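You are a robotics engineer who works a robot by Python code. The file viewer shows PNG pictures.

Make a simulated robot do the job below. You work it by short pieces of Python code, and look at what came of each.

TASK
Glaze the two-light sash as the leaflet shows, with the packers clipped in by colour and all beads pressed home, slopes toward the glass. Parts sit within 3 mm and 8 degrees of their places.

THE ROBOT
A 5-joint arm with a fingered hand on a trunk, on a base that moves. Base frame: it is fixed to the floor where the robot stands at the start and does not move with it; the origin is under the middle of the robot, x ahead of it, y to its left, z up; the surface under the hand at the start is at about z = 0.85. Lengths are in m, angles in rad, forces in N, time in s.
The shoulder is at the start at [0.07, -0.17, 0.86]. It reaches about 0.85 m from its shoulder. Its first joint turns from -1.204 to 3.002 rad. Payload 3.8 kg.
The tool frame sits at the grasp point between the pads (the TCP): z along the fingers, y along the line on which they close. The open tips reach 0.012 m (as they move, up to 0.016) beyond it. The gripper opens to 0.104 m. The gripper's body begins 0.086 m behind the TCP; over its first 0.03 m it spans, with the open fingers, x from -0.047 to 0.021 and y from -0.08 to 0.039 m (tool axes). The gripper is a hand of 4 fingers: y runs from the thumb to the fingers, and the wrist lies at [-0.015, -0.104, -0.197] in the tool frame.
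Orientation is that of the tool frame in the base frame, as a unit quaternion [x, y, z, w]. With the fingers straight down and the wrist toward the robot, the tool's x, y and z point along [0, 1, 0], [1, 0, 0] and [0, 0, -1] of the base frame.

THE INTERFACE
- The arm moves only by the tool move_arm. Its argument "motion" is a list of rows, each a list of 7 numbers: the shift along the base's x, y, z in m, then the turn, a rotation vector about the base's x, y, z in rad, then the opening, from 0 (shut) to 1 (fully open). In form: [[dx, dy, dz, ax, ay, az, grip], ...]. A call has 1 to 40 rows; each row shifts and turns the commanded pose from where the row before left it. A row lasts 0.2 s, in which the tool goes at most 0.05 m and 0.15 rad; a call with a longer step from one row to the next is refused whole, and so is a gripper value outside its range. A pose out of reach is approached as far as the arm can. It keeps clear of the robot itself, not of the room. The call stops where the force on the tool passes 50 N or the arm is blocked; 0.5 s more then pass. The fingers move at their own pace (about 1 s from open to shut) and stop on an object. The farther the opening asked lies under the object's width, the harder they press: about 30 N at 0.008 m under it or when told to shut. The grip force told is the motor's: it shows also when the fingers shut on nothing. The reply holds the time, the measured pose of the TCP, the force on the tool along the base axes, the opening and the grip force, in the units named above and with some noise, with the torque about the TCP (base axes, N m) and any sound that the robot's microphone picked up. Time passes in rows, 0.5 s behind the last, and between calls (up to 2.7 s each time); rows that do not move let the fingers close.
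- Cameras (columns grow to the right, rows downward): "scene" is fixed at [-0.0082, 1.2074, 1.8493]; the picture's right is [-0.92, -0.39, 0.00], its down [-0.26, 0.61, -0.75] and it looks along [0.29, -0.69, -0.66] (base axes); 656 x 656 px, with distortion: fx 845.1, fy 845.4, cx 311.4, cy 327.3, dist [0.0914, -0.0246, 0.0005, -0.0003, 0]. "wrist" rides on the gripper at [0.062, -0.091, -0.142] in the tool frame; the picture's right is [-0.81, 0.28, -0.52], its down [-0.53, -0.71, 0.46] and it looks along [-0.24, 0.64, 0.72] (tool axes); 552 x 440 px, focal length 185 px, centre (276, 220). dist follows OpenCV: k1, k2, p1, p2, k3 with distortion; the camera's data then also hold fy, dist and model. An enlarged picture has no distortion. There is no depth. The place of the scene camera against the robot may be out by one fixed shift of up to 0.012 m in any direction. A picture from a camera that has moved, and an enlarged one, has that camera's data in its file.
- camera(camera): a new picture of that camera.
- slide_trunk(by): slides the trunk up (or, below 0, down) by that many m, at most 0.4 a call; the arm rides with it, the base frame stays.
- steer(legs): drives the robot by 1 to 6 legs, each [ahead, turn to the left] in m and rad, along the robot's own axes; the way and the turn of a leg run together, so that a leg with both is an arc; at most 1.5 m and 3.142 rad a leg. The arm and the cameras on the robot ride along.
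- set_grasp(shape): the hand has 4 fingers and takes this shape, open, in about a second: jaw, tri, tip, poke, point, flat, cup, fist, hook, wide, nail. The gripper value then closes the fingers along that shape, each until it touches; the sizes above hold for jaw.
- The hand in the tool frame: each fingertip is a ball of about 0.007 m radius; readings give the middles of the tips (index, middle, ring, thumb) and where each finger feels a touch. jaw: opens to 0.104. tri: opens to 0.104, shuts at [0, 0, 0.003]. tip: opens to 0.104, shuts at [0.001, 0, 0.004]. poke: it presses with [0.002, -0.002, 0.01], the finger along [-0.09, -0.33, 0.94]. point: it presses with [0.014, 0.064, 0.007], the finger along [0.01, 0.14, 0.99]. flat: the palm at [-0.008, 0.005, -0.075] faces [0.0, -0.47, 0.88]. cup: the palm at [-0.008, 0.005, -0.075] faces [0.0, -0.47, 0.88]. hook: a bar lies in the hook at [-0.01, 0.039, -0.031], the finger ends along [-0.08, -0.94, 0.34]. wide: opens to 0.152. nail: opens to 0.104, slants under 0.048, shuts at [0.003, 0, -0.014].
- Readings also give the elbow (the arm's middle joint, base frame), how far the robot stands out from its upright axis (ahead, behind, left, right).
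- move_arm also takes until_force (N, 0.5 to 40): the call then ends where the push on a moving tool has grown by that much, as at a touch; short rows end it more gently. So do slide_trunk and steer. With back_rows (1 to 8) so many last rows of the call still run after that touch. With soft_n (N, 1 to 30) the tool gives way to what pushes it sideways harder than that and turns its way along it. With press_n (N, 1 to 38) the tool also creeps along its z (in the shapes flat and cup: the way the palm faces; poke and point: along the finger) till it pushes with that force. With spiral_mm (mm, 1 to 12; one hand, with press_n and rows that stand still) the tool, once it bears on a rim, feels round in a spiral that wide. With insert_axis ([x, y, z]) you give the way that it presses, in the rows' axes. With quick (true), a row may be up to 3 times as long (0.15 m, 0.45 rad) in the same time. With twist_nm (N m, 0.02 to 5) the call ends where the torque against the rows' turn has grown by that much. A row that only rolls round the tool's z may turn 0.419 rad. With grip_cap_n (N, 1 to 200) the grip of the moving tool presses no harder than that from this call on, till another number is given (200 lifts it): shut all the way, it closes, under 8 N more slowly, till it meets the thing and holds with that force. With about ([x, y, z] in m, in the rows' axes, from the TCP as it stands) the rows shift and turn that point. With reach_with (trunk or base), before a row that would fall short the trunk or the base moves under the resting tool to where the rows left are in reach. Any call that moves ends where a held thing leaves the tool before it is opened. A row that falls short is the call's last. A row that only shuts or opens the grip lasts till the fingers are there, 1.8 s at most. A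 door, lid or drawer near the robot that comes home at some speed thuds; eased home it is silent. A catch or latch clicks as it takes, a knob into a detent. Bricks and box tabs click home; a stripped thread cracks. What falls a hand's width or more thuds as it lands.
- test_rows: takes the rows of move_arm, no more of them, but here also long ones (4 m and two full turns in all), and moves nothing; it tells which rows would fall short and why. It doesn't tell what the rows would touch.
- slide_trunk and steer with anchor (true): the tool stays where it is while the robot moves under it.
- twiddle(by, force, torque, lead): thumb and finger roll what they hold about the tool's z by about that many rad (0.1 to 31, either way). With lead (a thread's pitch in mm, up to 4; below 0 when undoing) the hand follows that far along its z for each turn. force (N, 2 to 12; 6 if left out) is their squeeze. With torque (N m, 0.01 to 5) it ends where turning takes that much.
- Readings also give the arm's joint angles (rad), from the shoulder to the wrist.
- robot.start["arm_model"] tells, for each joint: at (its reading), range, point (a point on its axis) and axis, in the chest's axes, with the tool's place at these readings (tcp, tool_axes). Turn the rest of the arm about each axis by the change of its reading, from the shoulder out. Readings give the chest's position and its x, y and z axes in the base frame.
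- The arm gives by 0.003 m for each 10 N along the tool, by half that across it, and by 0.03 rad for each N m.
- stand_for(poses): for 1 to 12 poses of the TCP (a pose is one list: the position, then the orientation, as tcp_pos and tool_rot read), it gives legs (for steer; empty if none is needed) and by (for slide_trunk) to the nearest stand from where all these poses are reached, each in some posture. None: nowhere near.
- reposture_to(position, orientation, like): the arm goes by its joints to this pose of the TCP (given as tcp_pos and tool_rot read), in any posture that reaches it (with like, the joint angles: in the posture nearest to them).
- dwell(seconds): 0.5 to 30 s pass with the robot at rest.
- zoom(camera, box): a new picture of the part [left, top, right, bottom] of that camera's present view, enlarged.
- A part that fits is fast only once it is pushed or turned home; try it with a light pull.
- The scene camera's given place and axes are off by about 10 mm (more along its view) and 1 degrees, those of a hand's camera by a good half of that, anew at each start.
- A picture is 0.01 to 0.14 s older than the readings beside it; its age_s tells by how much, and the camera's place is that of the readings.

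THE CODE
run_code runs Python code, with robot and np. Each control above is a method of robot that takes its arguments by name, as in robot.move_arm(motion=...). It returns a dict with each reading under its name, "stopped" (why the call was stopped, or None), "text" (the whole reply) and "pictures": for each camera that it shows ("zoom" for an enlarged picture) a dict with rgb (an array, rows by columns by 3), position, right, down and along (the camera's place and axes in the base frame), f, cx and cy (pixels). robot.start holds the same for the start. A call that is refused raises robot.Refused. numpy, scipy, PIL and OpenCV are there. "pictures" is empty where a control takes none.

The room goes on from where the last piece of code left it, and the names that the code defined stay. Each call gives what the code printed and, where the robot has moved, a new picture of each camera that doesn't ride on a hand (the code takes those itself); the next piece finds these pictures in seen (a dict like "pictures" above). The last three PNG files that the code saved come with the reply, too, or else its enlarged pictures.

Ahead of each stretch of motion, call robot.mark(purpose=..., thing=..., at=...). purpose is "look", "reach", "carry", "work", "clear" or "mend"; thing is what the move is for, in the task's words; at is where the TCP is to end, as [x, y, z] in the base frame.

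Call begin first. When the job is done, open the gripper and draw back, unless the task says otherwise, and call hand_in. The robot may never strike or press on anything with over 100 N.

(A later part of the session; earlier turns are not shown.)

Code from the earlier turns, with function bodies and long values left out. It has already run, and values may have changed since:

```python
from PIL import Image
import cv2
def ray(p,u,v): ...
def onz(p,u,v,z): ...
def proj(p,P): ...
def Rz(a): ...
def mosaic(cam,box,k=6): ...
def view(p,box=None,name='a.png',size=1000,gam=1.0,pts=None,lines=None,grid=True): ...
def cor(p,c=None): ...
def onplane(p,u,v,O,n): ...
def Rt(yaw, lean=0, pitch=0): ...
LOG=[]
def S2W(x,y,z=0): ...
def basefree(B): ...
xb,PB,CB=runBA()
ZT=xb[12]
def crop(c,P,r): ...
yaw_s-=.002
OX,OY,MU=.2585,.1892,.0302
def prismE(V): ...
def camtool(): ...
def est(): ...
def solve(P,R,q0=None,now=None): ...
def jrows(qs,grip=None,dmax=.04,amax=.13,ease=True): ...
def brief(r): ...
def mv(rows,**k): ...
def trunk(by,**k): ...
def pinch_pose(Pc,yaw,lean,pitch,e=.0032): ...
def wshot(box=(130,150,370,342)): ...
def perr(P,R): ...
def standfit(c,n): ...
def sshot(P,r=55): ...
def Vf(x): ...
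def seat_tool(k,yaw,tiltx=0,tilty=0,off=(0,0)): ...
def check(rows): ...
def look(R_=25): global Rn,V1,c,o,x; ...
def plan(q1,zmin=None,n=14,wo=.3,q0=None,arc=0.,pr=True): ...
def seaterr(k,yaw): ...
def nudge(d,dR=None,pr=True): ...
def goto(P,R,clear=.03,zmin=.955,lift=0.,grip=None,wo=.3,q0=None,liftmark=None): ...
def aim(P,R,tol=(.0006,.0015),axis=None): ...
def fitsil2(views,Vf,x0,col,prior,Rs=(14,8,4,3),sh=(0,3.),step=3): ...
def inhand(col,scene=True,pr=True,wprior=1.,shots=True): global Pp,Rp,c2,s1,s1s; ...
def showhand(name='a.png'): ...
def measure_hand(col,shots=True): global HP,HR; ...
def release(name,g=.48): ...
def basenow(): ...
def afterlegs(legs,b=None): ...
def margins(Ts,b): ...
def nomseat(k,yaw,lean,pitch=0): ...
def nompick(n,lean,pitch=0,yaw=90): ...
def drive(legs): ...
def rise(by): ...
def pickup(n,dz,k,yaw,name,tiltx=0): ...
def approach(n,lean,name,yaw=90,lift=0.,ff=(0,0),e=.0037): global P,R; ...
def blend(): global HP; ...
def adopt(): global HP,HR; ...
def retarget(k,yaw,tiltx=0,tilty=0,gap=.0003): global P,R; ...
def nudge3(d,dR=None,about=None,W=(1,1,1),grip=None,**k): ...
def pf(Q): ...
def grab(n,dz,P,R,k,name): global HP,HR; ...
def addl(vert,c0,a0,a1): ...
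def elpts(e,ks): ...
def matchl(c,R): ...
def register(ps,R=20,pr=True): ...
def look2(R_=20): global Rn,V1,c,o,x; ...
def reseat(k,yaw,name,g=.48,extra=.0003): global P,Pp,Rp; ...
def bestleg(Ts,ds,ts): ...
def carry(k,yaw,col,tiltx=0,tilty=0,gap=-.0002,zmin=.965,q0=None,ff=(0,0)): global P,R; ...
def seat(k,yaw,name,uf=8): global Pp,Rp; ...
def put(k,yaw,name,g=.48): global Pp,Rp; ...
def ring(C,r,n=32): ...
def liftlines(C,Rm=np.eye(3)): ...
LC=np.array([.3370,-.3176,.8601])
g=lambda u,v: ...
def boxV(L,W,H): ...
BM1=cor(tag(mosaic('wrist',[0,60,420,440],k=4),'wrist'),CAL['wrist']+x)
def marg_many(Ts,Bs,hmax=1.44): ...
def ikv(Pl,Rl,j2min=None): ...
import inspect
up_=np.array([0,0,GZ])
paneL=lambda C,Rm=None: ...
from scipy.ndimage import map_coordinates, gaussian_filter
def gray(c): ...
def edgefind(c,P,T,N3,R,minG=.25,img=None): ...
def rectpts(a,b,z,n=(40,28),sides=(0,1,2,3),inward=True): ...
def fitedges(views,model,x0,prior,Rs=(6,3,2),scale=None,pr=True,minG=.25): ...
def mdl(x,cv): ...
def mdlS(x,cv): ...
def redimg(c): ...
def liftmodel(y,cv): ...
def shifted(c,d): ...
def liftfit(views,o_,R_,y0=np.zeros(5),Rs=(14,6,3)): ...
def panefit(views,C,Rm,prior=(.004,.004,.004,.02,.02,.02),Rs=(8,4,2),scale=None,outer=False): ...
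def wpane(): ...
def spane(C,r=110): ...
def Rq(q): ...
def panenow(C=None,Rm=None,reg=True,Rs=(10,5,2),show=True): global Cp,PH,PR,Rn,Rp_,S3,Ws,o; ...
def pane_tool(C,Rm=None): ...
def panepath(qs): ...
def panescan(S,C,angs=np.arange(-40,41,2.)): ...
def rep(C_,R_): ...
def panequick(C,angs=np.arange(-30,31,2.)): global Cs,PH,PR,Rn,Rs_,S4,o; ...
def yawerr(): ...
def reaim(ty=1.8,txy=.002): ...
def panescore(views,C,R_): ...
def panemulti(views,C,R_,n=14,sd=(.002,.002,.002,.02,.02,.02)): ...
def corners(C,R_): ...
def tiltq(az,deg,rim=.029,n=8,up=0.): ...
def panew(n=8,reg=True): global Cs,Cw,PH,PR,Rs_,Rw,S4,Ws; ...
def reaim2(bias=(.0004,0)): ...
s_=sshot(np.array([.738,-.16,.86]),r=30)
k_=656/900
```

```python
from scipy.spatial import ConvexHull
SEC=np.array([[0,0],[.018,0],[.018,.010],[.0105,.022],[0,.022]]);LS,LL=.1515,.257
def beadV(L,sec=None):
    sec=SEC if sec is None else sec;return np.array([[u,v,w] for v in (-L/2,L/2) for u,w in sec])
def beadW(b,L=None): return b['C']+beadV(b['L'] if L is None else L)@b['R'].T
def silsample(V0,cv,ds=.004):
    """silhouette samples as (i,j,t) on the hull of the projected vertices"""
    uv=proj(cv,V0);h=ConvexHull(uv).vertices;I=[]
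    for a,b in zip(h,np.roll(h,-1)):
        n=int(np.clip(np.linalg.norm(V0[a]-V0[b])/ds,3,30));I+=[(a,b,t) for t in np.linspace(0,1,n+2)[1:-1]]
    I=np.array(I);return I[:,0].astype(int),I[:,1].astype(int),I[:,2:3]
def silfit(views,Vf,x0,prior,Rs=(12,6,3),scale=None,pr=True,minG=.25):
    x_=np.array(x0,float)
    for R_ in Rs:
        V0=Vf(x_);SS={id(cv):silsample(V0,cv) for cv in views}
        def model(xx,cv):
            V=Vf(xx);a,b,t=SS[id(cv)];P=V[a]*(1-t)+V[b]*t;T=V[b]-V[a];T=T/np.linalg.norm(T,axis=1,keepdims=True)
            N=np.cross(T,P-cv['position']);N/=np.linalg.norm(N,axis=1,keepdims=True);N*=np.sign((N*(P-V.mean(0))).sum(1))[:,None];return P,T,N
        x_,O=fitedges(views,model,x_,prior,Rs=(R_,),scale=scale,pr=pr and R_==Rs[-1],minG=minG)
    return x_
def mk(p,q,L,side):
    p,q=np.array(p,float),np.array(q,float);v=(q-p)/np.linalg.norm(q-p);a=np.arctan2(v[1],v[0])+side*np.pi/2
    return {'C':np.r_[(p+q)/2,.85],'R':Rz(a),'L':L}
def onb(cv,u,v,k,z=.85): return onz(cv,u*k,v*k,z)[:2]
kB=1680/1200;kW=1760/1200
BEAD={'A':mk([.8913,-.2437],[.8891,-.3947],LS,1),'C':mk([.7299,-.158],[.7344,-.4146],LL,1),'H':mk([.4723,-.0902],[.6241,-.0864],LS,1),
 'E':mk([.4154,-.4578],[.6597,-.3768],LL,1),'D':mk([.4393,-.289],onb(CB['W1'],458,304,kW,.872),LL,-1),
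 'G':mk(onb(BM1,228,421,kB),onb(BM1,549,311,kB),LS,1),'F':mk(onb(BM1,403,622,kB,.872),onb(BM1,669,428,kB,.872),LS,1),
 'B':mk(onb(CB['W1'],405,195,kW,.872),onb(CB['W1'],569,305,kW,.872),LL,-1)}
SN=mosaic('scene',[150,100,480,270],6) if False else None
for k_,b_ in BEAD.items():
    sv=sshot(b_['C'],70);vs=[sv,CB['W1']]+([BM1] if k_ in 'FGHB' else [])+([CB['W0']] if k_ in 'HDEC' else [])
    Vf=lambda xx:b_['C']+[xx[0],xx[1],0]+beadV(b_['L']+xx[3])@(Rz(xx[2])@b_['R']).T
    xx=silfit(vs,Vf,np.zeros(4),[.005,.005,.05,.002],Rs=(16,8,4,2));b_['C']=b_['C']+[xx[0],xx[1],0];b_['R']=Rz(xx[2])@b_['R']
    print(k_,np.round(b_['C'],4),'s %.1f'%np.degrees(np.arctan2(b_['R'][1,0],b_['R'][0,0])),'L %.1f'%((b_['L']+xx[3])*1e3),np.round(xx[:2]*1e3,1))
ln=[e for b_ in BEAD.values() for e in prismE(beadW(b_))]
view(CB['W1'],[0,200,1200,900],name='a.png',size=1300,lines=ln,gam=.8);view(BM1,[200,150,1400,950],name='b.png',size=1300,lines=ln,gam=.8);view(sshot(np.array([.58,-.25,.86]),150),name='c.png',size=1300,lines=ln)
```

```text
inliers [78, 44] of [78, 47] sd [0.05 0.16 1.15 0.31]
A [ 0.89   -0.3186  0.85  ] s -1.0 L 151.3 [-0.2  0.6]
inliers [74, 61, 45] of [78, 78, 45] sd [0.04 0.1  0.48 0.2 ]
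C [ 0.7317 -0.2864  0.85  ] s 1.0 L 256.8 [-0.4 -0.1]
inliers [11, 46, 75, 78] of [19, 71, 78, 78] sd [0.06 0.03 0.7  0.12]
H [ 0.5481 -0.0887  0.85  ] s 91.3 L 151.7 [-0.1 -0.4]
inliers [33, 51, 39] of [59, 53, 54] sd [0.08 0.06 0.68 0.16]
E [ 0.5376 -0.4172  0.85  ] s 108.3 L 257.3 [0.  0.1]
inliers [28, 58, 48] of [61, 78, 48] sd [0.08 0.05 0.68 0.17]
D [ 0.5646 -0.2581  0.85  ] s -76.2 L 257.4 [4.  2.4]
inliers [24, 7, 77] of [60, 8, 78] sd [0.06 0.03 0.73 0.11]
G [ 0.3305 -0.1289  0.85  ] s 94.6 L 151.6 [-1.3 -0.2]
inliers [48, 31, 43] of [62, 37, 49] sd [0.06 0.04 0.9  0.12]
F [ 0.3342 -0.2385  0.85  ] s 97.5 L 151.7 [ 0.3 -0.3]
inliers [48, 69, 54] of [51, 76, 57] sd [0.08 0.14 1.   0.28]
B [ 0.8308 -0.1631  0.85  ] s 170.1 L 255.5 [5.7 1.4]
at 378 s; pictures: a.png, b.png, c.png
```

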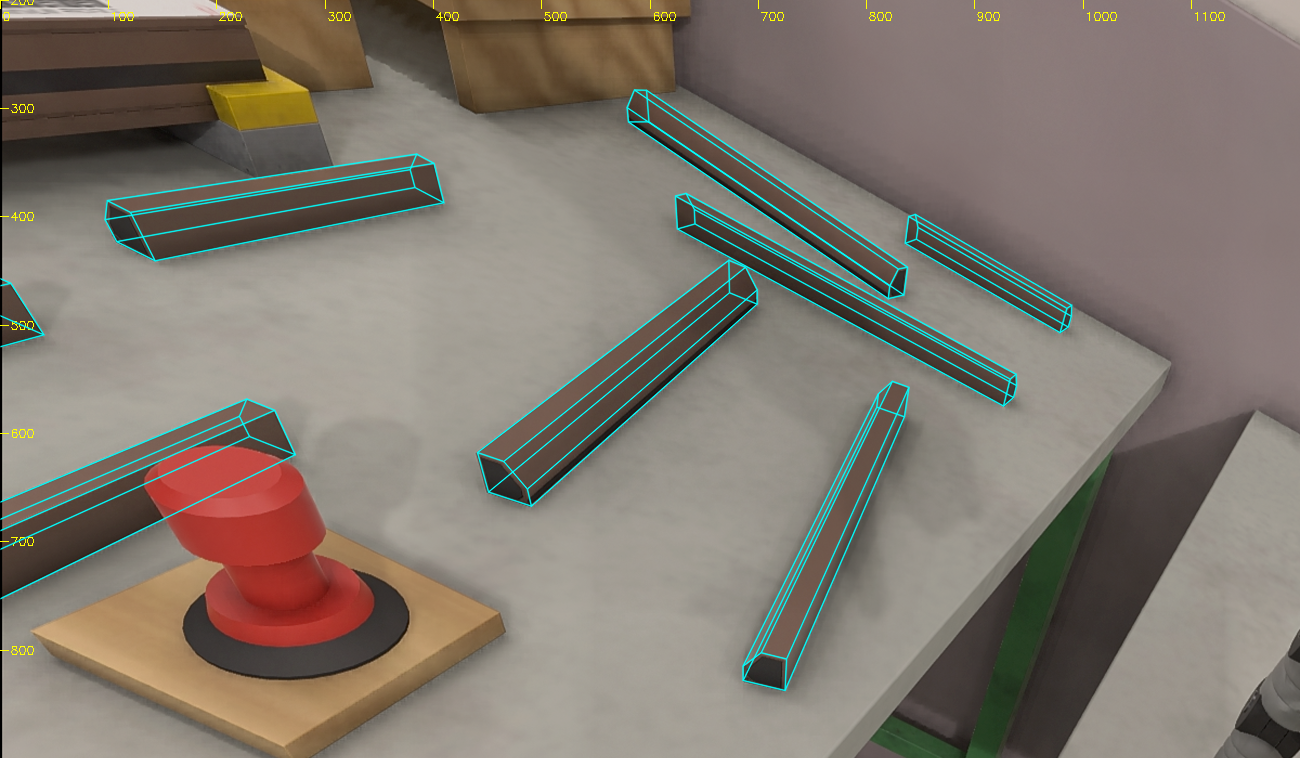

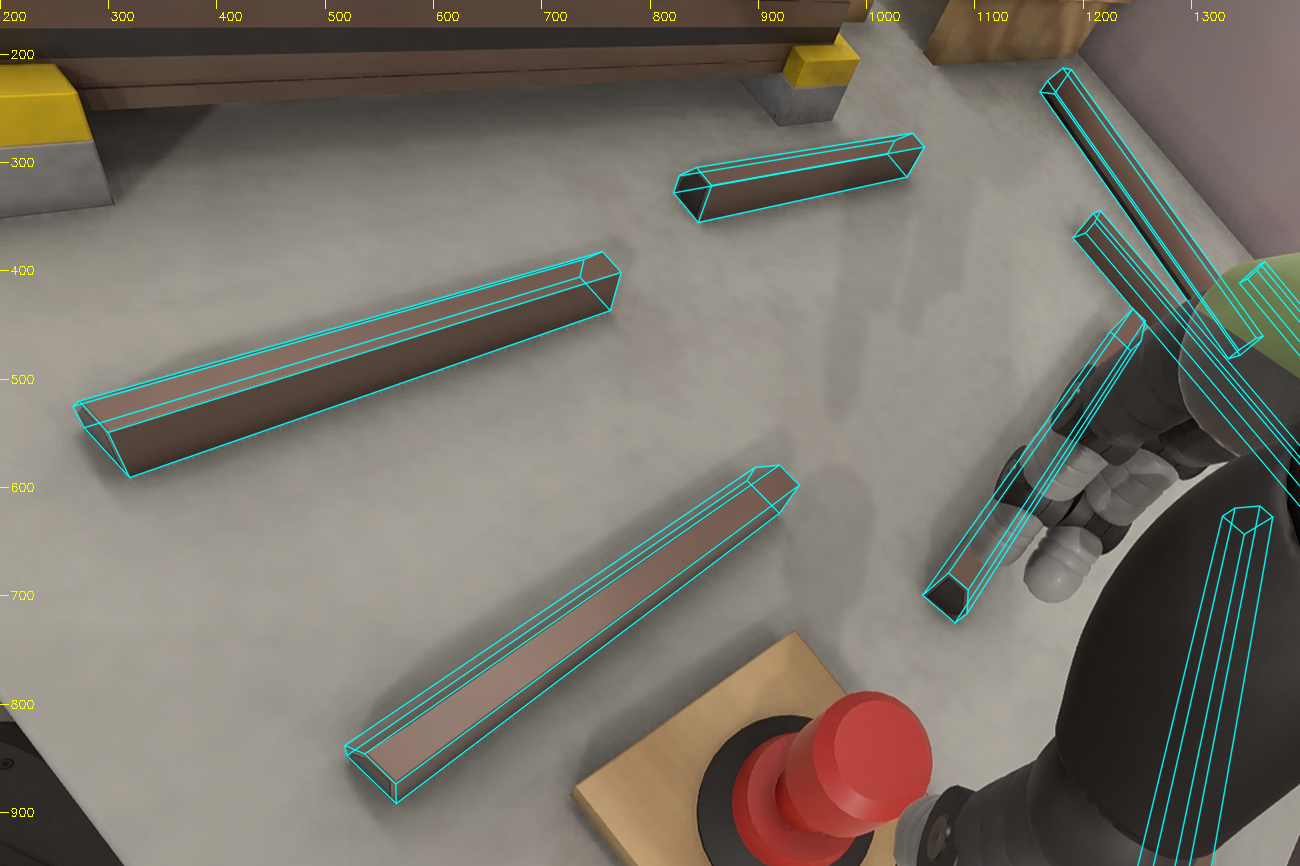

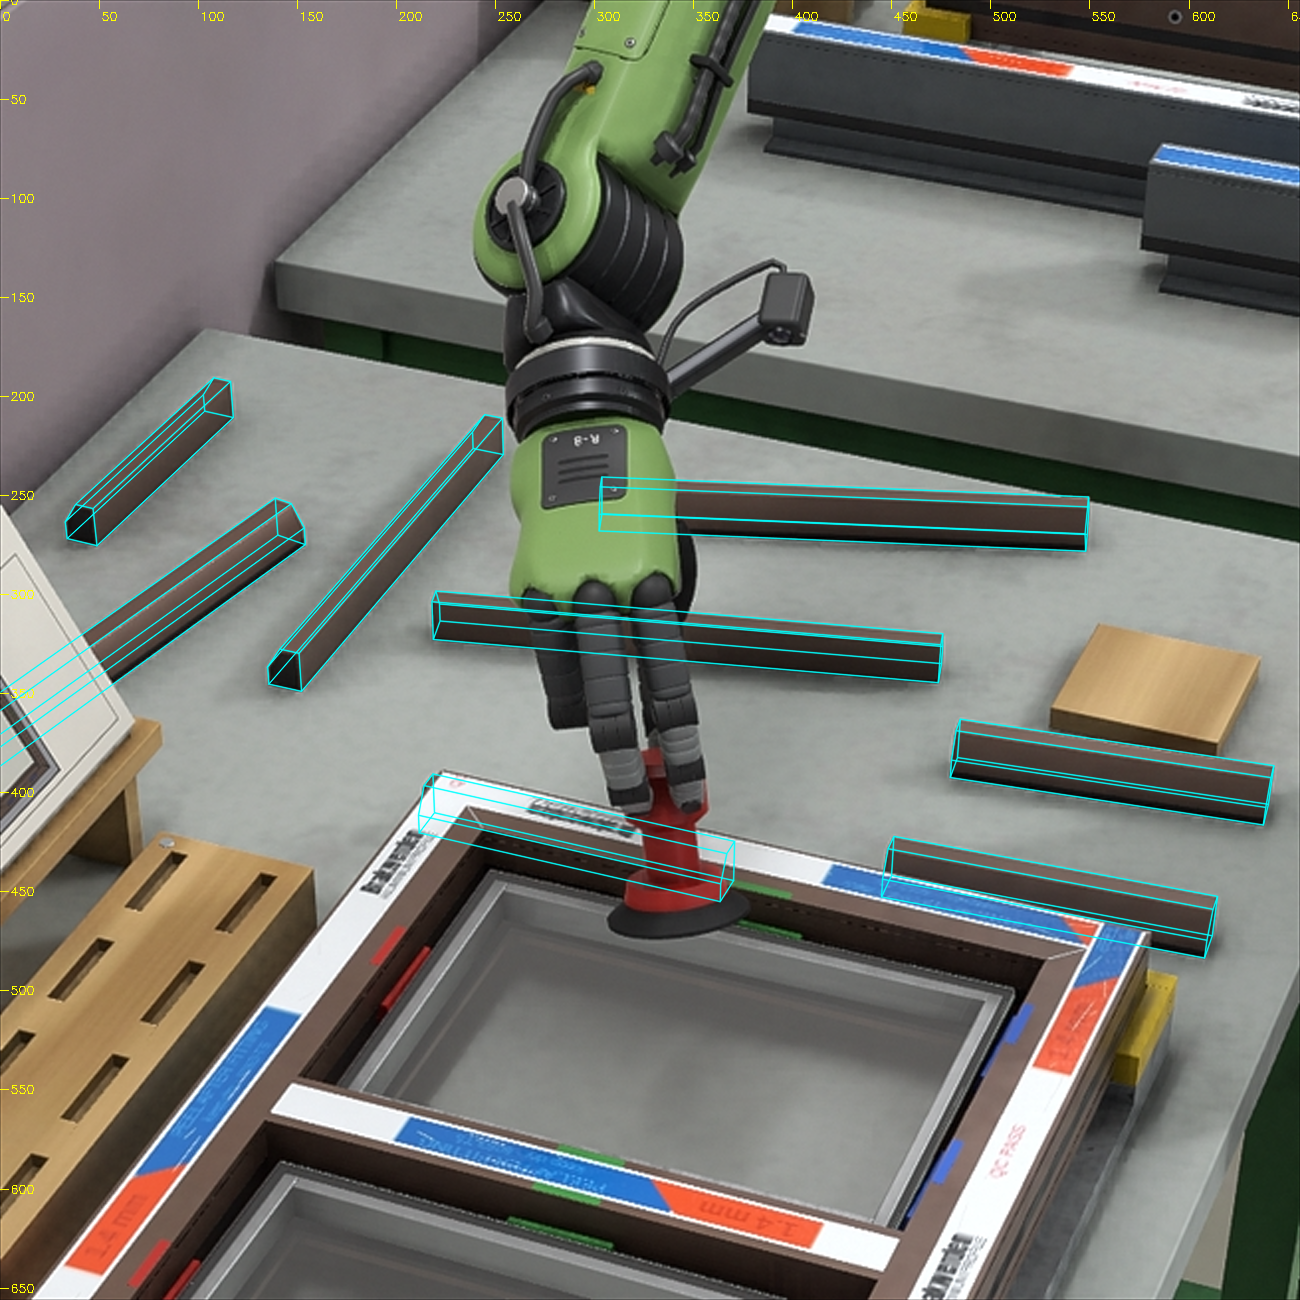

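```python
LS,LL=.1515,.2571
for k_,b_ in BEAD.items(): b_['L']=LS if k_ in 'AFGH' else LL
print('bench back edge',onz(CB['W1'],1080,535,.85),onz(CB['W1'],625,280,.85))
def lineplane(cv,a,b):
    r1=onz(cv,*a,cv['position'][2]-1)-cv['position'];r2=onz(cv,*b,cv['position'][2]-1)-cv['position'];n=np.cross(r1,r2);n/=np.linalg.norm(n);return n,n@cv['position']
def rayd(cv,u,v): return cv['along']+(u-cv['cx'])/cv['f']*cv['right']+(v-cv['cy'])/cv['f']*cv['down']
def lp(cv,a,b): n=np.cross(rayd(cv,*a),rayd(cv,*b));n/=np.linalg.norm(n);return n,n@cv['position']
k0=2745/1200
n0,d0=lp(CB['W0'],(658*k0,230*k0),(785*k0,338*k0));n1,d1=lp(CB['W1'],(614*kW,40*kW),(1140*kW,367*kW))
for y_ in (-.5,-.1): print('dado',np.linalg.solve(np.array([n0[[0,2]],n1[[0,2]]]),[d0-n0[1]*y_,d1-n1[1]*y_]))
view(CB['W1'],[700,0,1680,1100],name='a.png',size=1100,gam=.7,lines=[([xw,-.9,zz],[xw,0,zz]) for xw in (.96,1.0) for zz in (0,.85)])
ZG=.9047
def seat(light,side):
    y0=0 if light=='R' else OY+MU;zz=ZG-ZT
    p,a,L={'n':((-OX,y0+OY/2),0,LS),'f':((0,y0+OY/2),180,LS),'r':((-OX/2,y0),90,LL),'l':((-OX/2,y0+OY),-90,LL)}[side]
    return {'C':S2W(p[0],p[1],zz),'R':Rz(yaw_s+np.radians(a)),'L':L}
BS={l+s:seat(l,s) for l in 'RL' for s in 'nfrl'}
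GD=.0045
def bgrip(b,side,pitch=0,lean=0):
    """side=+1: fingers on the slope, -1: fingers on the flat face. TCP pose"""
    a=np.degrees(np.arctan2(b['R'][1,0],b['R'][0,0]));R_=Rt(a+(0 if side>0 else 180),lean,pitch)
    M=b['C']+b['R']@[.0072,0,.022-GD];return M-R_@np.array([-.0005,0,.0036]),R_
print({k:np.round(v['C'],3) for k,v in BS.items()})
```

```text
bench back edge [ 0.9481 -0.4844  0.85  ] [0.9384 0.0059 0.85  ]
dado [0.9795 1.0964]
dado [0.9591 1.099 ]
{'Rn': array([0.295, 0.097, 0.905]), 'Rf': array([0.553, 0.101, 0.905]), 'Rr': array([0.425, 0.004, 0.905]), 'Rl': array([0.422, 0.193, 0.905]), 'Ln': array([0.291, 0.316, 0.905]), 'Lf': array([0.55 , 0.32 , 0.905]), 'Lr': array([0.422, 0.224, 0.905]), 'Ll': array([0.419, 0.413, 0.905])}
at 378 s; pictures: a.png
```

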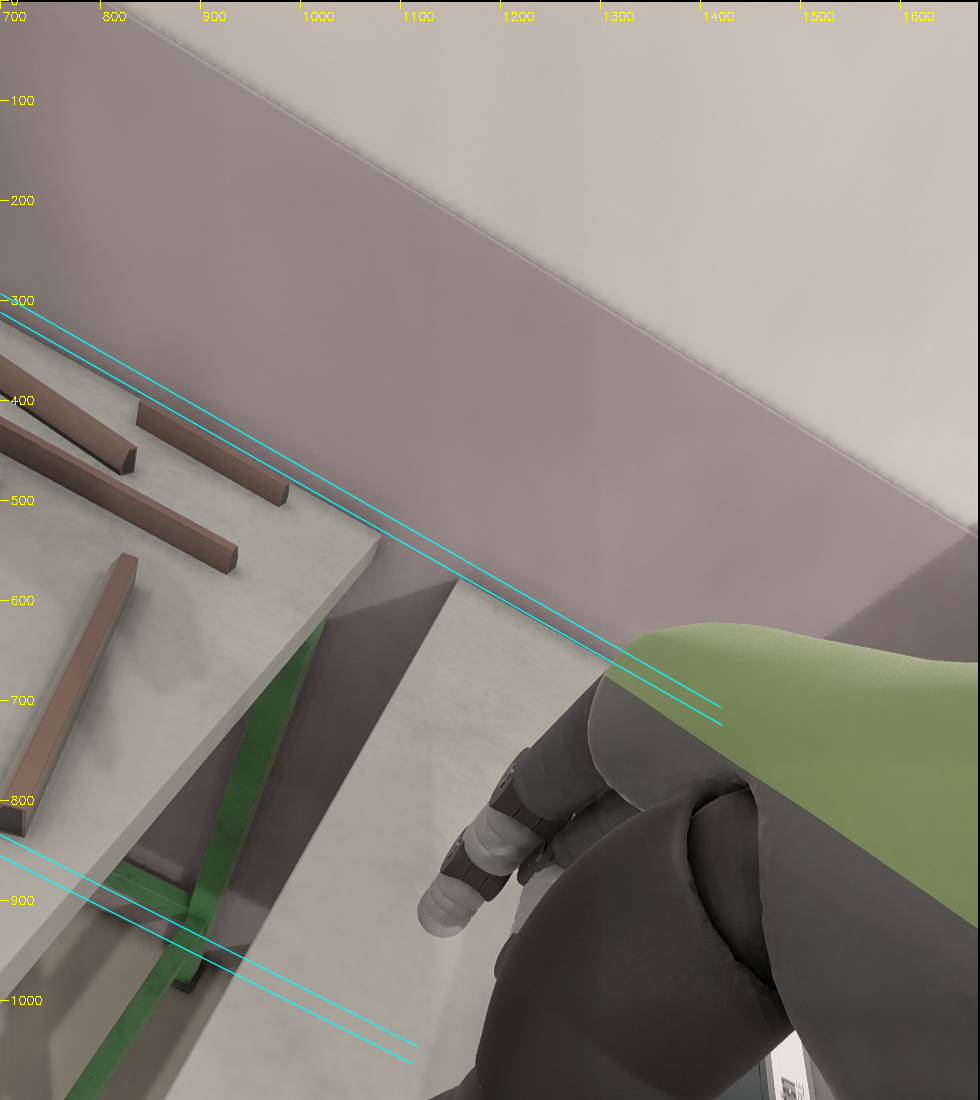

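```python
import time
G_=np.array([[x_,y_,t_] for x_ in np.arange(-.25,.26,.035) for y_ in np.arange(-.35,.42,.035) for t_ in np.arange(-50,141,10.)]);G_=G_[basefree(G_)>.01];print(len(G_))
def margG(P_,R_,G,hmax):
    th=np.radians(G[:,2]);c_,s_=np.cos(th),np.sin(th);dx,dy=P_[0]-G[:,0],P_[1]-G[:,1];Pl=np.c_[c_*dx+s_*dy,-s_*dx+c_*dy]
    Rb=np.zeros((len(G),3,3));Rb[:,0,0]=c_;Rb[:,0,1]=s_;Rb[:,1,0]=-s_;Rb[:,1,1]=c_;Rb[:,2,2]=1
    m_=np.full(len(G),-9.);h_=np.zeros(len(G));u=(np.hypot(Pl[:,0],Pl[:,1]+.17)<.85)&(Pl[:,1]<.1)&(Pl[:,0]>-.1)
    if u.any():
        q_,hh,mm=ikv(Pl[u],Rb[u]@R_);h_[u]=hh+P_[2];m_[u]=np.minimum(mm,.15+(hmax-h_[u])*4)
    return m_,h_
t0=time.time();MG={}
for k_,b_ in BEAD.items():
    for sd in (1,-1): MG[k_,sd]=margG(*bgrip(b_,sd),G_,1.39)
print(time.time()-t0)
for k_,b_ in BS.items():
    for sd in (1,-1): MG[k_,sd]=margG(*bgrip(b_,sd),G_,1.43)
for k_,(m_,h_) in MG.items():
    i=np.argmax(m_);print(k_,'n>.12:',(m_>.12).sum(),'best %.2f'%m_[i],G_[i],'h %.2f'%h_[i])
```

```text
4238
6.416148900985718
('A', 1) n>.12: 0 best 0.12 [ 0.205  0.14  10.   ] h 1.09
('A', -1) n>.12: 0 best -9.00 [ -0.25  -0.35 -50.  ] h 0.00
('C', 1) n>.12: 181 best 0.27 [ 0.1    0.175 50.   ] h 1.34
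('C', -1) n>.12: 0 best -0.01 [ 0.205  0.14  10.   ] h 1.25
('H', 1) n>.12: 458 best 0.39 [-0.075 -0.105 40.   ] h 1.14
('H', -1) n>.12: 68 best 0.34 [-0.075  0.385 20.   ] h 1.34
('E', 1) n>.12: 43 best 0.28 [-0.075 -0.28  30.   ] h 1.13
('E', -1) n>.12: 136 best 0.34 [0.24 0.   0.  ] h 1.34
('D', 1) n>.12: 128 best 0.31 [-0.075  0.175 20.   ] h 1.35
('D', -1) n>.12: 142 best 0.33 [-0.075 -0.245 40.   ] h 1.13
('G', 1) n>.12: 269 best 0.39 [-0.18 -0.28 50.  ] h 1.17
('G', -1) n>.12: 81 best 0.31 [  0.17   0.35 -20.  ] h 1.32
('F', 1) n>.12: 183 best 0.38 [-0.215 -0.28  40.   ] h 1.17
('F', -1) n>.12: 134 best 0.33 [  0.17    0.245 -20.   ] h 1.33
('B', 1) n>.12: 0 best -0.11 [ 0.17 -0.07 30.  ] h 1.07
('B', -1) n>.12: 2 best 0.13 [0.24  0.385 0.   ] h 1.14
('Rn', 1) n>.12: 123 best 0.32 [-0.145 -0.105 80.   ] h 1.39
('Rn', -1) n>.12: 23 best 0.21 [-0.145 -0.28  80.   ] h 1.20
('Rf', 1) n>.12: 0 best 0.08 [ 0.03  -0.105 60.   ] h 1.23
('Rf', -1) n>.12: 140 best 0.30 [ 0.065 -0.07  70.   ] h 1.37
('Rr', 1) n>.12: 513 best 0.39 [-0.145 -0.14  50.   ] h 1.21
('Rr', -1) n>.12: 28 best 0.28 [-0.25  0.35 30.  ] h 1.39
('Rl', 1) n>.12: 4 best 0.18 [-0.25  0.35 40.  ] h 1.38
('Rl', -1) n>.12: 617 best 0.39 [-0.145  0.035 50.   ] h 1.22
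('Ln', 1) n>.12: 104 best 0.33 [ -0.25   -0.245 100.   ] h 1.38
('Ln', -1) n>.12: 55 best 0.28 [ 0.03 -0.07 90.  ] h 1.24
('Lf', 1) n>.12: 3 best 0.22 [ 0.065 -0.07  80.   ] h 1.15
('Lf', -1) n>.12: 103 best 0.33 [ 0.065  0.175 70.   ] h 1.38
('Lr', 1) n>.12: 630 best 0.38 [-0.075  0.07  50.   ] h 1.23
('Lr', -1) n>.12: 6 best 0.18 [-0.25  0.28 50.  ] h 1.42
('Ll', 1) n>.12: 4 best 0.16 [-0.25  0.14 80.  ] h 1.35
('Ll', -1) n>.12: 588 best 0.39 [-0.075  0.245 50.   ] h 1.23
at 378 s; pictures: none, as the robot has not moved
```

```python
for k_ in BEAD:
    for st in BS:
        if BS[st]['L']!=BEAD[k_]['L']: continue
        for sd in (1,-1):
            m_=np.minimum(MG[k_,sd][0],MG[st,sd][0]);i=np.argmax(m_)
            if m_[i]>-.02: print(k_,st,sd,'n>.1: %d best %.2f'%((m_>.1).sum(),m_[i]),G_[i],'h %.2f %.2f'%(MG[k_,sd][1][i],MG[st,sd][1][i]))
# far beads with lean / pitch
Gf=np.array([[x_,y_,t_] for x_ in np.arange(.08,.26,.02) for y_ in np.arange(-.15,.42,.03) for t_ in np.arange(-20,91,5.)]);Gf=Gf[basefree(Gf)>.012];print(len(Gf))
for k_,sd in (('A',1),('B',-1),('B',1)):
    for pt,le in ((0,0),(10,0),(0,10),(0,-10),(-10,0)):
        m_,h_=margG(*bgrip(BEAD[k_],sd,pt,le),Gf,1.39);i=np.argmax(m_);print(k_,sd,pt,le,'n>.12 %d best %.2f'%((m_>.12).sum(),m_[i]),Gf[i],'h %.2f'%h_[i])
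```

```text
C Rr 1 n>.1: 12 best 0.20 [0.135 0.21  0.   ] h 1.09 1.27
C Lr 1 n>.1: 23 best 0.19 [-0.005  0.    70.   ] h 1.34 1.32
H Rn 1 n>.1: 52 best 0.23 [-0.18  -0.315 90.   ] h 1.25 1.39
H Rn -1 n>.1: 2 best 0.14 [-0.18 -0.21 70.  ] h 1.30 1.18
H Rf 1 n>.1: 0 best 0.08 [ 0.03  -0.105 60.   ] h 1.36 1.23
H Rf -1 n>.1: 17 best 0.19 [-0.145 -0.245 70.   ] h 1.33 1.30
H Ln 1 n>.1: 4 best 0.15 [ -0.11   -0.175 100.   ] h 1.39 1.36
H Ln -1 n>.1: 0 best -0.01 [-0.25   0.105 60.   ] h 1.02 1.20
H Lf 1 n>.1: 0 best 0.08 [-0.04   0.035 70.   ] h 1.39 1.15
H Lf -1 n>.1: 0 best 0.07 [-0.215  0.14  50.   ] h 1.31 1.31
E Rr 1 n>.1: 0 best 0.10 [-0.18 -0.28 60.  ] h 1.15 1.13
E Rl -1 n>.1: 0 best 0.01 [-0.215  0.07  50.   ] h 1.02 1.21
E Lr 1 n>.1: 0 best 0.08 [-0.11 -0.35 90.  ] h 1.32 1.16
D Rr 1 n>.1: 93 best 0.30 [-0.18  0.   40.  ] h 1.33 1.23
D Rr -1 n>.1: 1 best 0.12 [-0.145 -0.315 80.   ] h 1.27 1.42
D Rl -1 n>.1: 22 best 0.17 [-0.145 -0.35  90.   ] h 1.27 1.20
D Lr 1 n>.1: 1 best 0.11 [-0.075  0.35  20.   ] h 1.05 1.22
D Lr -1 n>.1: 0 best 0.05 [-0.075 -0.21  90.   ] h 1.34 1.38
D Ll -1 n>.1: 2 best 0.12 [-0.075 -0.21  90.   ] h 1.34 1.13
G Rn 1 n>.1: 15 best 0.18 [-0.25 -0.28 80.  ] h 1.37 1.34
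G Rn -1 n>.1: 0 best -0.01 [-0.005  0.035 50.   ] h 1.43 1.29
G Rf 1 n>.1: 0 best 0.06 [-0.04  -0.245 80.   ] h 1.41 1.13
G Rf -1 n>.1: 1 best 0.12 [ 0.03   0.105 40.   ] h 1.39 1.38
G Ln 1 n>.1: 0 best 0.09 [-0.25  0.   80.  ] h 1.41 1.42
F Rn 1 n>.1: 0 best 0.10 [-0.25 -0.28 80.  ] h 1.40 1.34
F Rf -1 n>.1: 0 best 0.05 [ 0.065  0.07  40.   ] h 1.41 1.26
F Ln 1 n>.1: 0 best 0.07 [-0.25 -0.07 80.  ] h 1.38 1.32
B Rr -1 n>.1: 0 best 0.08 [ 0.205  0.385 10.   ] h 1.17 1.41
B Rl -1 n>.1: 0 best 0.02 [ 0.135  0.35  10.   ] h 1.10 1.31
B Ll -1 n>.1: 0 best 0.03 [ 0.065  0.175 70.   ] h 1.29 1.28
1680
A 1 0 0 n>.12 2 best 0.15 [0.22 0.15 5.  ] h 1.06
A 1 10 0 n>.12 230 best 0.32 [ 0.1  -0.03 60.  ] h 1.30
A 1 0 10 n>.12 108 best 0.22 [ 0.2   0.09 15.  ] h 1.10
A 1 0 -10 n>.12 0 best 0.04 [0.24 0.21 0.  ] h 1.08
A 1 -10 0 n>.12 0 best -0.01 [0.24 0.15 0.  ] h 1.03
B -1 0 0 n>.12 4 best 0.13 [0.24 0.39 0.  ] h 1.13
B -1 10 0 n>.12 405 best 0.39 [ 0.1   0.24 50.  ] h 1.33
B -1 0 10 n>.12 294 best 0.27 [0.24 0.3  0.  ] h 1.12
B -1 0 -10 n>.12 25 best 0.21 [ 0.08 -0.12 45.  ] h 1.37
B -1 -10 0 n>.12 0 best 0.05 [ 0.08  0.21 70.  ] h 1.03
B 1 0 0 n>.12 0 best -0.17 [ 0.18 -0.03 25.  ] h 1.09
B 1 10 0 n>.12 0 best -9.00 [  0.08  -0.12 -20.  ] h 0.00
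B 1 0 10 n>.12 0 best -0.16 [ 0.18  0.03 25.  ] h 1.13
B 1 0 -10 n>.12 0 best -0.12 [ 0.18  0.03 25.  ] h 1.06
B 1 -10 0 n>.12 0 best -0.08 [0.22 0.21 5.  ] h 1.13
at 378 s; pictures: none, as the robot has not moved
```

```python
TX=np.arange(-.1,.81,.02);TY=np.arange(-.86,.11,.02);TP=np.arange(-180,180,5.)
def mktab(pitch=0,lean=0):
    X,Y=np.meshgrid(TX,TY,indexing='ij');Pl=np.c_[X.ravel(),Y.ravel()];u=np.hypot(Pl[:,0],Pl[:,1]+.17)<.85
    M=np.full((len(TX)*len(TY),len(TP)),-1.);H=np.zeros_like(M);Q=np.zeros(M.shape+(5,))
    for j,ps in enumerate(TP):
        q_,h_,m_=ikv(Pl[u],np.repeat(Rt(ps,lean,pitch)[None],u.sum(),0));M[u,j]=np.maximum(m_,-1);H[u,j]=h_;Q[u,j]=q_
    sh=(len(TX),len(TY),len(TP));return M.reshape(sh),H.reshape(sh),Q.reshape(sh+(5,))
t0=time.time();TB={0:mktab(0)};print(time.time()-t0);TB[10]=mktab(10)
def tabimg(T):
    M,H,Q=T;ims=[]
    for j in range(0,len(TP),3):
        im=np.zeros(M.shape[:2]+(3,),np.uint8);ok=M[:,:,j]>0;im[...,1]=np.clip(M[:,:,j]/.3,0,1)*255;im[...,0]=ok*(H[:,:,j]>.52)*220;im[...,2]=ok*np.clip((Q[:,:,j,4]+3)/6,0,1)*200
        im=cv2.resize(im[::-1,::-1],None,fx=4,fy=4,interpolation=cv2.INTER_NEAREST);im[:,0]=128;im[0]=128;cv2.putText(im,'%d'%TP[j],(4,14),0,.5,(255,255,255));ims.append(im)
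    return np.vstack([np.hstack(ims[i:i+6]) for i in range(0,24,6)])
Image.fromarray(tabimg(TB[0])).save('a.png');Image.fromarray(tabimg(TB[10])).save('b.png')
```

```text
30.163752794265747
at 378 s; pictures: a.png, b.png
```

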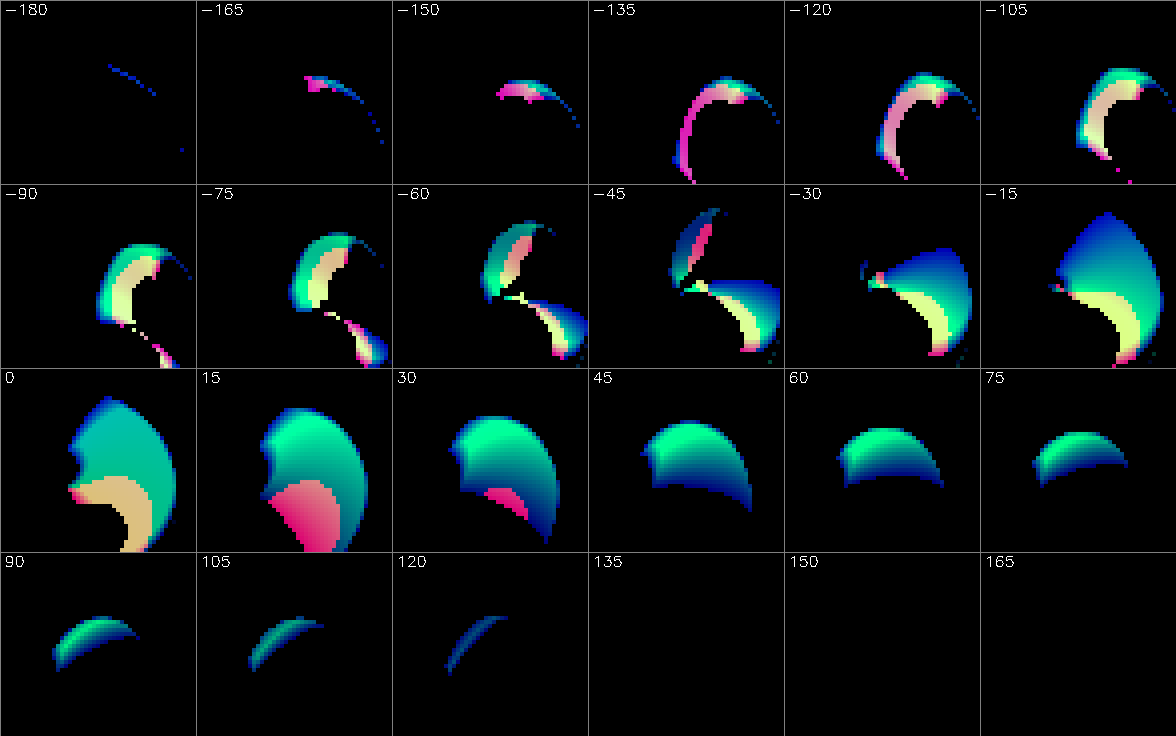

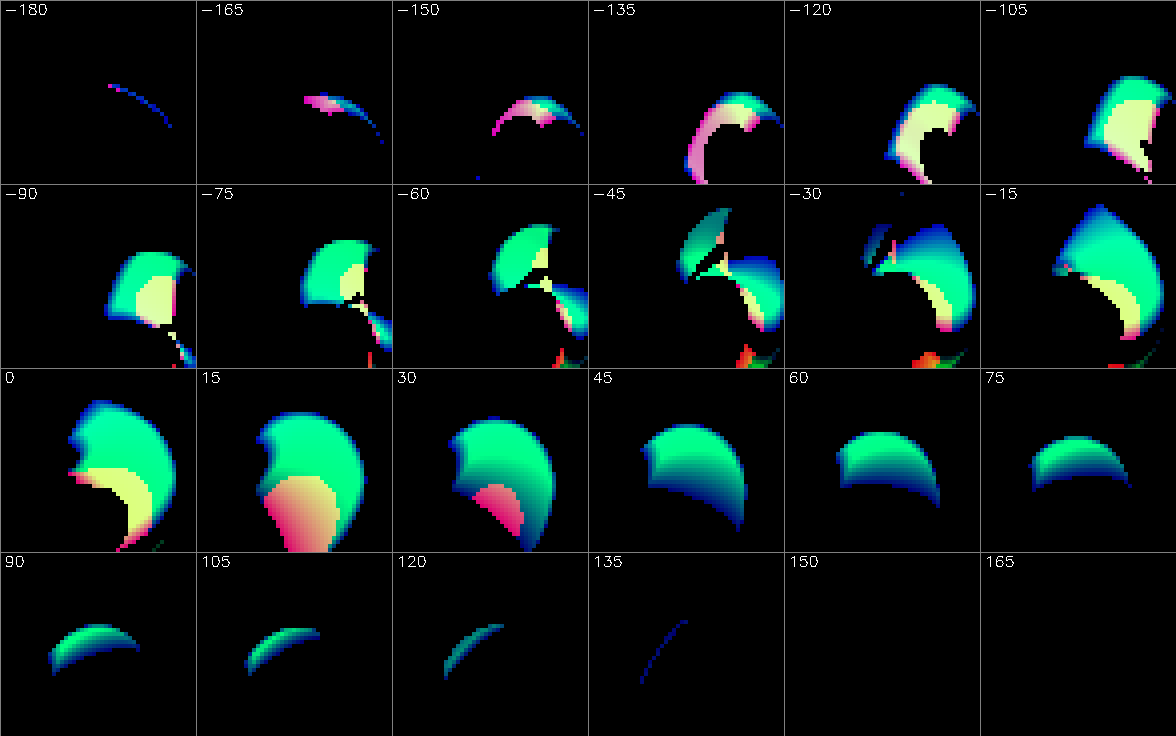

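```python
PIT=12;TB[PIT]=mktab(PIT)
def bgrip(b,side,pitch=None,lean=0):
    pitch=PIT if pitch is None else pitch
    a=np.degrees(np.arctan2(b['R'][1,0],b['R'][0,0]));R_=Rt(a+(0 if side>0 else 180),lean,pitch)
    M=b['C']+b['R']@([.0058,0,.0180] if side>0 else [.0093,0,.0125]);return M-R_@np.array([-.0005,0,.0036]),R_
def tabq(T,P_,yaw,B):
    c_,s_=np.cos(B[:,2]),np.sin(B[:,2]);dx,dy=P_[0]-B[:,0],P_[1]-B[:,1];lx,ly=c_*dx+s_*dy,-s_*dx+c_*dy;ps=(yaw-np.degrees(B[:,2])+180)%360-180
    co=[(lx-TX[0])/.02,(ly-TY[0])/.02,(ps+180)/5]
    return map_coordinates(T[0],co,order=1,cval=-1),map_coordinates(T[1],co,order=1,cval=0)+P_[2],ps
def arcs(B,d,t): k=np.sinc(t/2/np.pi);return np.stack([B[...,0]+d*k*np.cos(B[...,2]+t/2),B[...,1]+d*k*np.sin(B[...,2]+t/2),B[...,2]+t],-1)
def bfree(B): return np.minimum(basefree(np.c_[B[:,:2],np.degrees(B[:,2])]),np.minimum(B[:,0]+.27,.72-B[:,1]))
DD,TT_=[a.ravel() for a in np.meshgrid(np.arange(-.69,.7,.03),np.radians(np.arange(-110,111,5.)))];i0=np.argmin(np.abs(DD)+np.abs(TT_));DD[i0]=0;TT_[i0]=0
LCOST=np.where((DD==0)&(TT_==0),0,2+2.5*np.abs(DD)+1.2*np.abs(TT_))
def yawof(R_): return np.degrees(np.arctan2(R_[1,0],R_[0,0]))-90
def expand(states,P_,yaw,T,hmax,keep,mmin=.17):
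    B0=np.array([s[1] for s in states]);c0=np.array([s[0] for s in states]);h0=np.array([s[2] for s in states]);ps0=np.array([s[4] for s in states])
    B=arcs(B0[:,None],DD[None],TT_[None]).reshape(-1,3);I=np.repeat(np.arange(len(B0)),len(DD));J=np.tile(np.arange(len(DD)),len(B0))
    m_,h_,ps=tabq(T,P_,yaw,B);u=(m_>mmin)&(h_<hmax)&(h_>1.1);B,I,J,m_,h_,ps=[a[u] for a in (B,I,J,m_,h_,ps)]
    if not len(B): return []
    f_=bfree(B)
    for w in (.25,.5,.75): f_=np.minimum(f_,bfree(arcs(B0[I],DD[J]*w,TT_[J]*w))+.012)
    cost=c0[I]+LCOST[J]+12*np.clip(.26-m_,0,None)+7*np.abs(h_-h0[I])+1.0*(ps<-40)+np.abs(ps-ps0[I])/90;cost[f_<.012]=1e9
    out=[];seen=set()
    for i in np.argsort(cost):
        if cost[i]>1e8 or len(out)>=keep: break
        key=(round(B[i,0]/.05),round(B[i,1]/.05),round(B[i,2]/.14))
        if key in seen: continue
        seen.add(key);out.append((cost[i],B[i],h_[i],states[I[i]][3]+[(DD[J[i]],TT_[J[i]],B[i],m_[i],h_[i],ps[i])],ps[i]))
    return out
def search(states,beads,seats,keep=60):
    layer={(frozenset(),frozenset()):[(s,[]) for s in states]}
    for n in range(len(beads)):
        new={}
        for (ub,us),lst in layer.items():
            tags={id(s[3]):t for s,t in lst};sts=[(s[0],s[1],s[2],s[3]+[('tag',t)],s[4]) for s,t in lst]
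            for bk in beads:
                if bk in ub: continue
                for sd in (1,-1):
                    P_,R_=bgrip(BEAD[bk],sd);s1_=expand(sts,P_,yawof(R_),TB[PIT],1.385,keep)
                    if not s1_: continue
                    for st in seats:
                        if st in us: continue
                        P_,R_=bgrip(BS[st],sd)
                        for s in expand(s1_,P_,yawof(R_),TB[PIT],1.42,keep):
                            t=s[3][-3][1];new.setdefault((ub|{bk},us|{st}),[]).append(((s[0],s[1],s[2],s[3][:-3]+s[3][-2:],s[4]),t+[(bk,sd,st)]))
        layer={}
        for k,v in new.items():
            v.sort(key=lambda e:e[0][0]);seen=set();w=[]
            for e in v:
                key=(round(e[0][1][0]/.05),round(e[0][1][1]/.05),round(e[0][1][2]/.14))
                if key not in seen: seen.add(key);w.append(e)
            layer[k]=w[:keep]
        print(n,len(layer),min([v[0][0][0] for v in layer.values()],default=None))
    return list(layer.values())[0] if layer else []
def showplan(e,pre=1):
    s,t=e;print('cost %.1f'%s[0]);names=['lifter']*pre+[w for b,sd,st in t for w in ('%s%+d'%(b,sd),'->'+st)]
    for n,(d,tt,B,m_,h_,ps) in zip(names,s[3]): print('%7s leg %5.2f %4.0f  base %.2f %.2f %.0f  m %.2f h %.2f psi %.0f'%(n,d,np.degrees(tt),B[0],B[1],np.degrees(B[2]),m_,h_,ps))
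t0=time.time();st0=[(0.,basenow(),1.42,[],20.)]
sL=expand(st0,np.array(LC)+up_,33,TB[0],1.40,200,.15);print(len(sL),[np.round(s[1],2) for s in sL[:5]])
if sL:
    RS=search(sL,'AFGH',['Rn','Rf','Ln','Lf'],40);print(time.time()-t0)
    for e in RS[:2]: showplan(e)
xy=np.array([l['robot x, y, heading'] for l in LOG if 'robot x, y, heading' in l]);print(xy.min(0),xy.max(0))
```

```text
0 []
[-0.0294 -0.2565  0.002 ] [0.0053 0.1932 1.582 ]
at 378 s; pictures: none, as the robot has not moved
```

```python
b0=basenow();st0=[]
for d in np.arange(.05,.7,.05):
    for t in np.radians([0,10,20,30,45]):
        B=arcs(b0,d,t);st0.append((2+2.5*d+1.2*abs(t),B,1.42,[(d,t,B,0,0,0)],20.))
sL=expand(st0,np.array(LC)+up_,33,TB[0],1.40,150,.15);print(len(sL),[np.round(s[1],2) for s in sL[:5]])
t0=time.time()
RS=search(sL,'AFGH',['Rn','Rf','Ln','Lf'],40);print(time.time()-t0)
for e in RS[:3]: showplan(e,2)
```

```text
150 [array([-0.09, -0.24,  0.7 ]), array([-0.06, -0.21,  0.61]), array([-0.12, -0.27,  0.79]), array([-0.08, -0.21,  0.61]), array([-0.03, -0.15,  0.44])]
0 14 11.523742245840495
1 25 20.14550911285744
2 15 27.619719470776943
3 1 46.29661433230108
16.46121573448181
cost 46.3
 lifter leg  0.25    0  base -0.03 -0.00 90  m 0.00 h 0.00 psi 0
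 lifter leg -0.33  -40  base -0.14 -0.31 50  m 0.25 h 1.37 psi -17
    F+1 leg  0.00    0  base -0.14 -0.31 50  m 0.27 h 1.27 psi 47
   ->Rn leg  0.15   60  base -0.11 -0.17 110  m 0.24 h 1.41 psi -109
    H-1 leg -0.03  -35  base -0.11 -0.20 75  m 0.21 h 1.37 psi -164
   ->Rf leg  0.00    0  base -0.11 -0.20 75  m 0.42 h 1.30 psi -74
    A+1 leg  0.45  -45  base 0.15 0.15 30  m 0.29 h 1.15 psi -31
   ->Lf leg -0.12   40  base 0.08 0.06 70  m 0.21 h 1.19 psi 111
    G+1 leg -0.42  -10  base -0.10 -0.32 60  m 0.31 h 1.23 psi 34
   ->Ln leg  0.00   60  base -0.10 -0.32 120  m 0.30 h 1.34 psi -119
cost 46.3
 lifter leg  0.20    0  base -0.03 -0.05 90  m 0.00 h 0.00 psi 0
 lifter leg -0.24  -45  base -0.12 -0.27 45  m 0.26 h 1.39 psi -12
    F+1 leg  0.00    0  base -0.12 -0.27 45  m 0.25 h 1.27 psi 52
   ->Ln leg  0.00   70  base -0.12 -0.27 115  m 0.25 h 1.35 psi -114
    H-1 leg  0.09  -40  base -0.12 -0.18 75  m 0.20 h 1.37 psi -164
   ->Rf leg  0.00    0  base -0.12 -0.18 75  m 0.43 h 1.33 psi -74
    A+1 leg  0.48  -50  base 0.17 0.17 25  m 0.29 h 1.13 psi -26
   ->Lf leg -0.12   40  base 0.09 0.09 65  m 0.20 h 1.17 psi 116
    G+1 leg -0.54    0  base -0.14 -0.40 65  m 0.42 h 1.19 psi 29
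   ->Rn leg -0.12   50  base -0.14 -0.52 115  m 0.28 h 1.32 psi -114
cost 46.4
 lifter leg  0.20    0  base -0.03 -0.05 90  m 0.00 h 0.00 psi 0
 lifter leg -0.24  -45  base -0.12 -0.27 45  m 0.26 h 1.39 psi -12
    F+1 leg  0.00    0  base -0.12 -0.27 45  m 0.25 h 1.27 psi 52
   ->Ln leg  0.00   70  base -0.12 -0.27 115  m 0.25 h 1.35 psi -114
    H-1 leg  0.09  -40  base -0.12 -0.18 75  m 0.20 h 1.37 psi -164
   ->Rf leg  0.00    0  base -0.12 -0.18 75  m 0.43 h 1.33 psi -74
    A+1 leg  0.48  -50  base 0.17 0.17 25  m 0.29 h 1.13 psi -26
   ->Lf leg -0.12   40  base 0.09 0.09 65  m 0.20 h 1.17 psi 116
    G+1 leg -0.54    0  base -0.14 -0.40 65  m 0.42 h 1.19 psi 29
   ->Rn leg -0.03   45  base -0.14 -0.43 110  m 0.25 h 1.36 psi -109
at 378 s; pictures: none, as the robot has not moved
```

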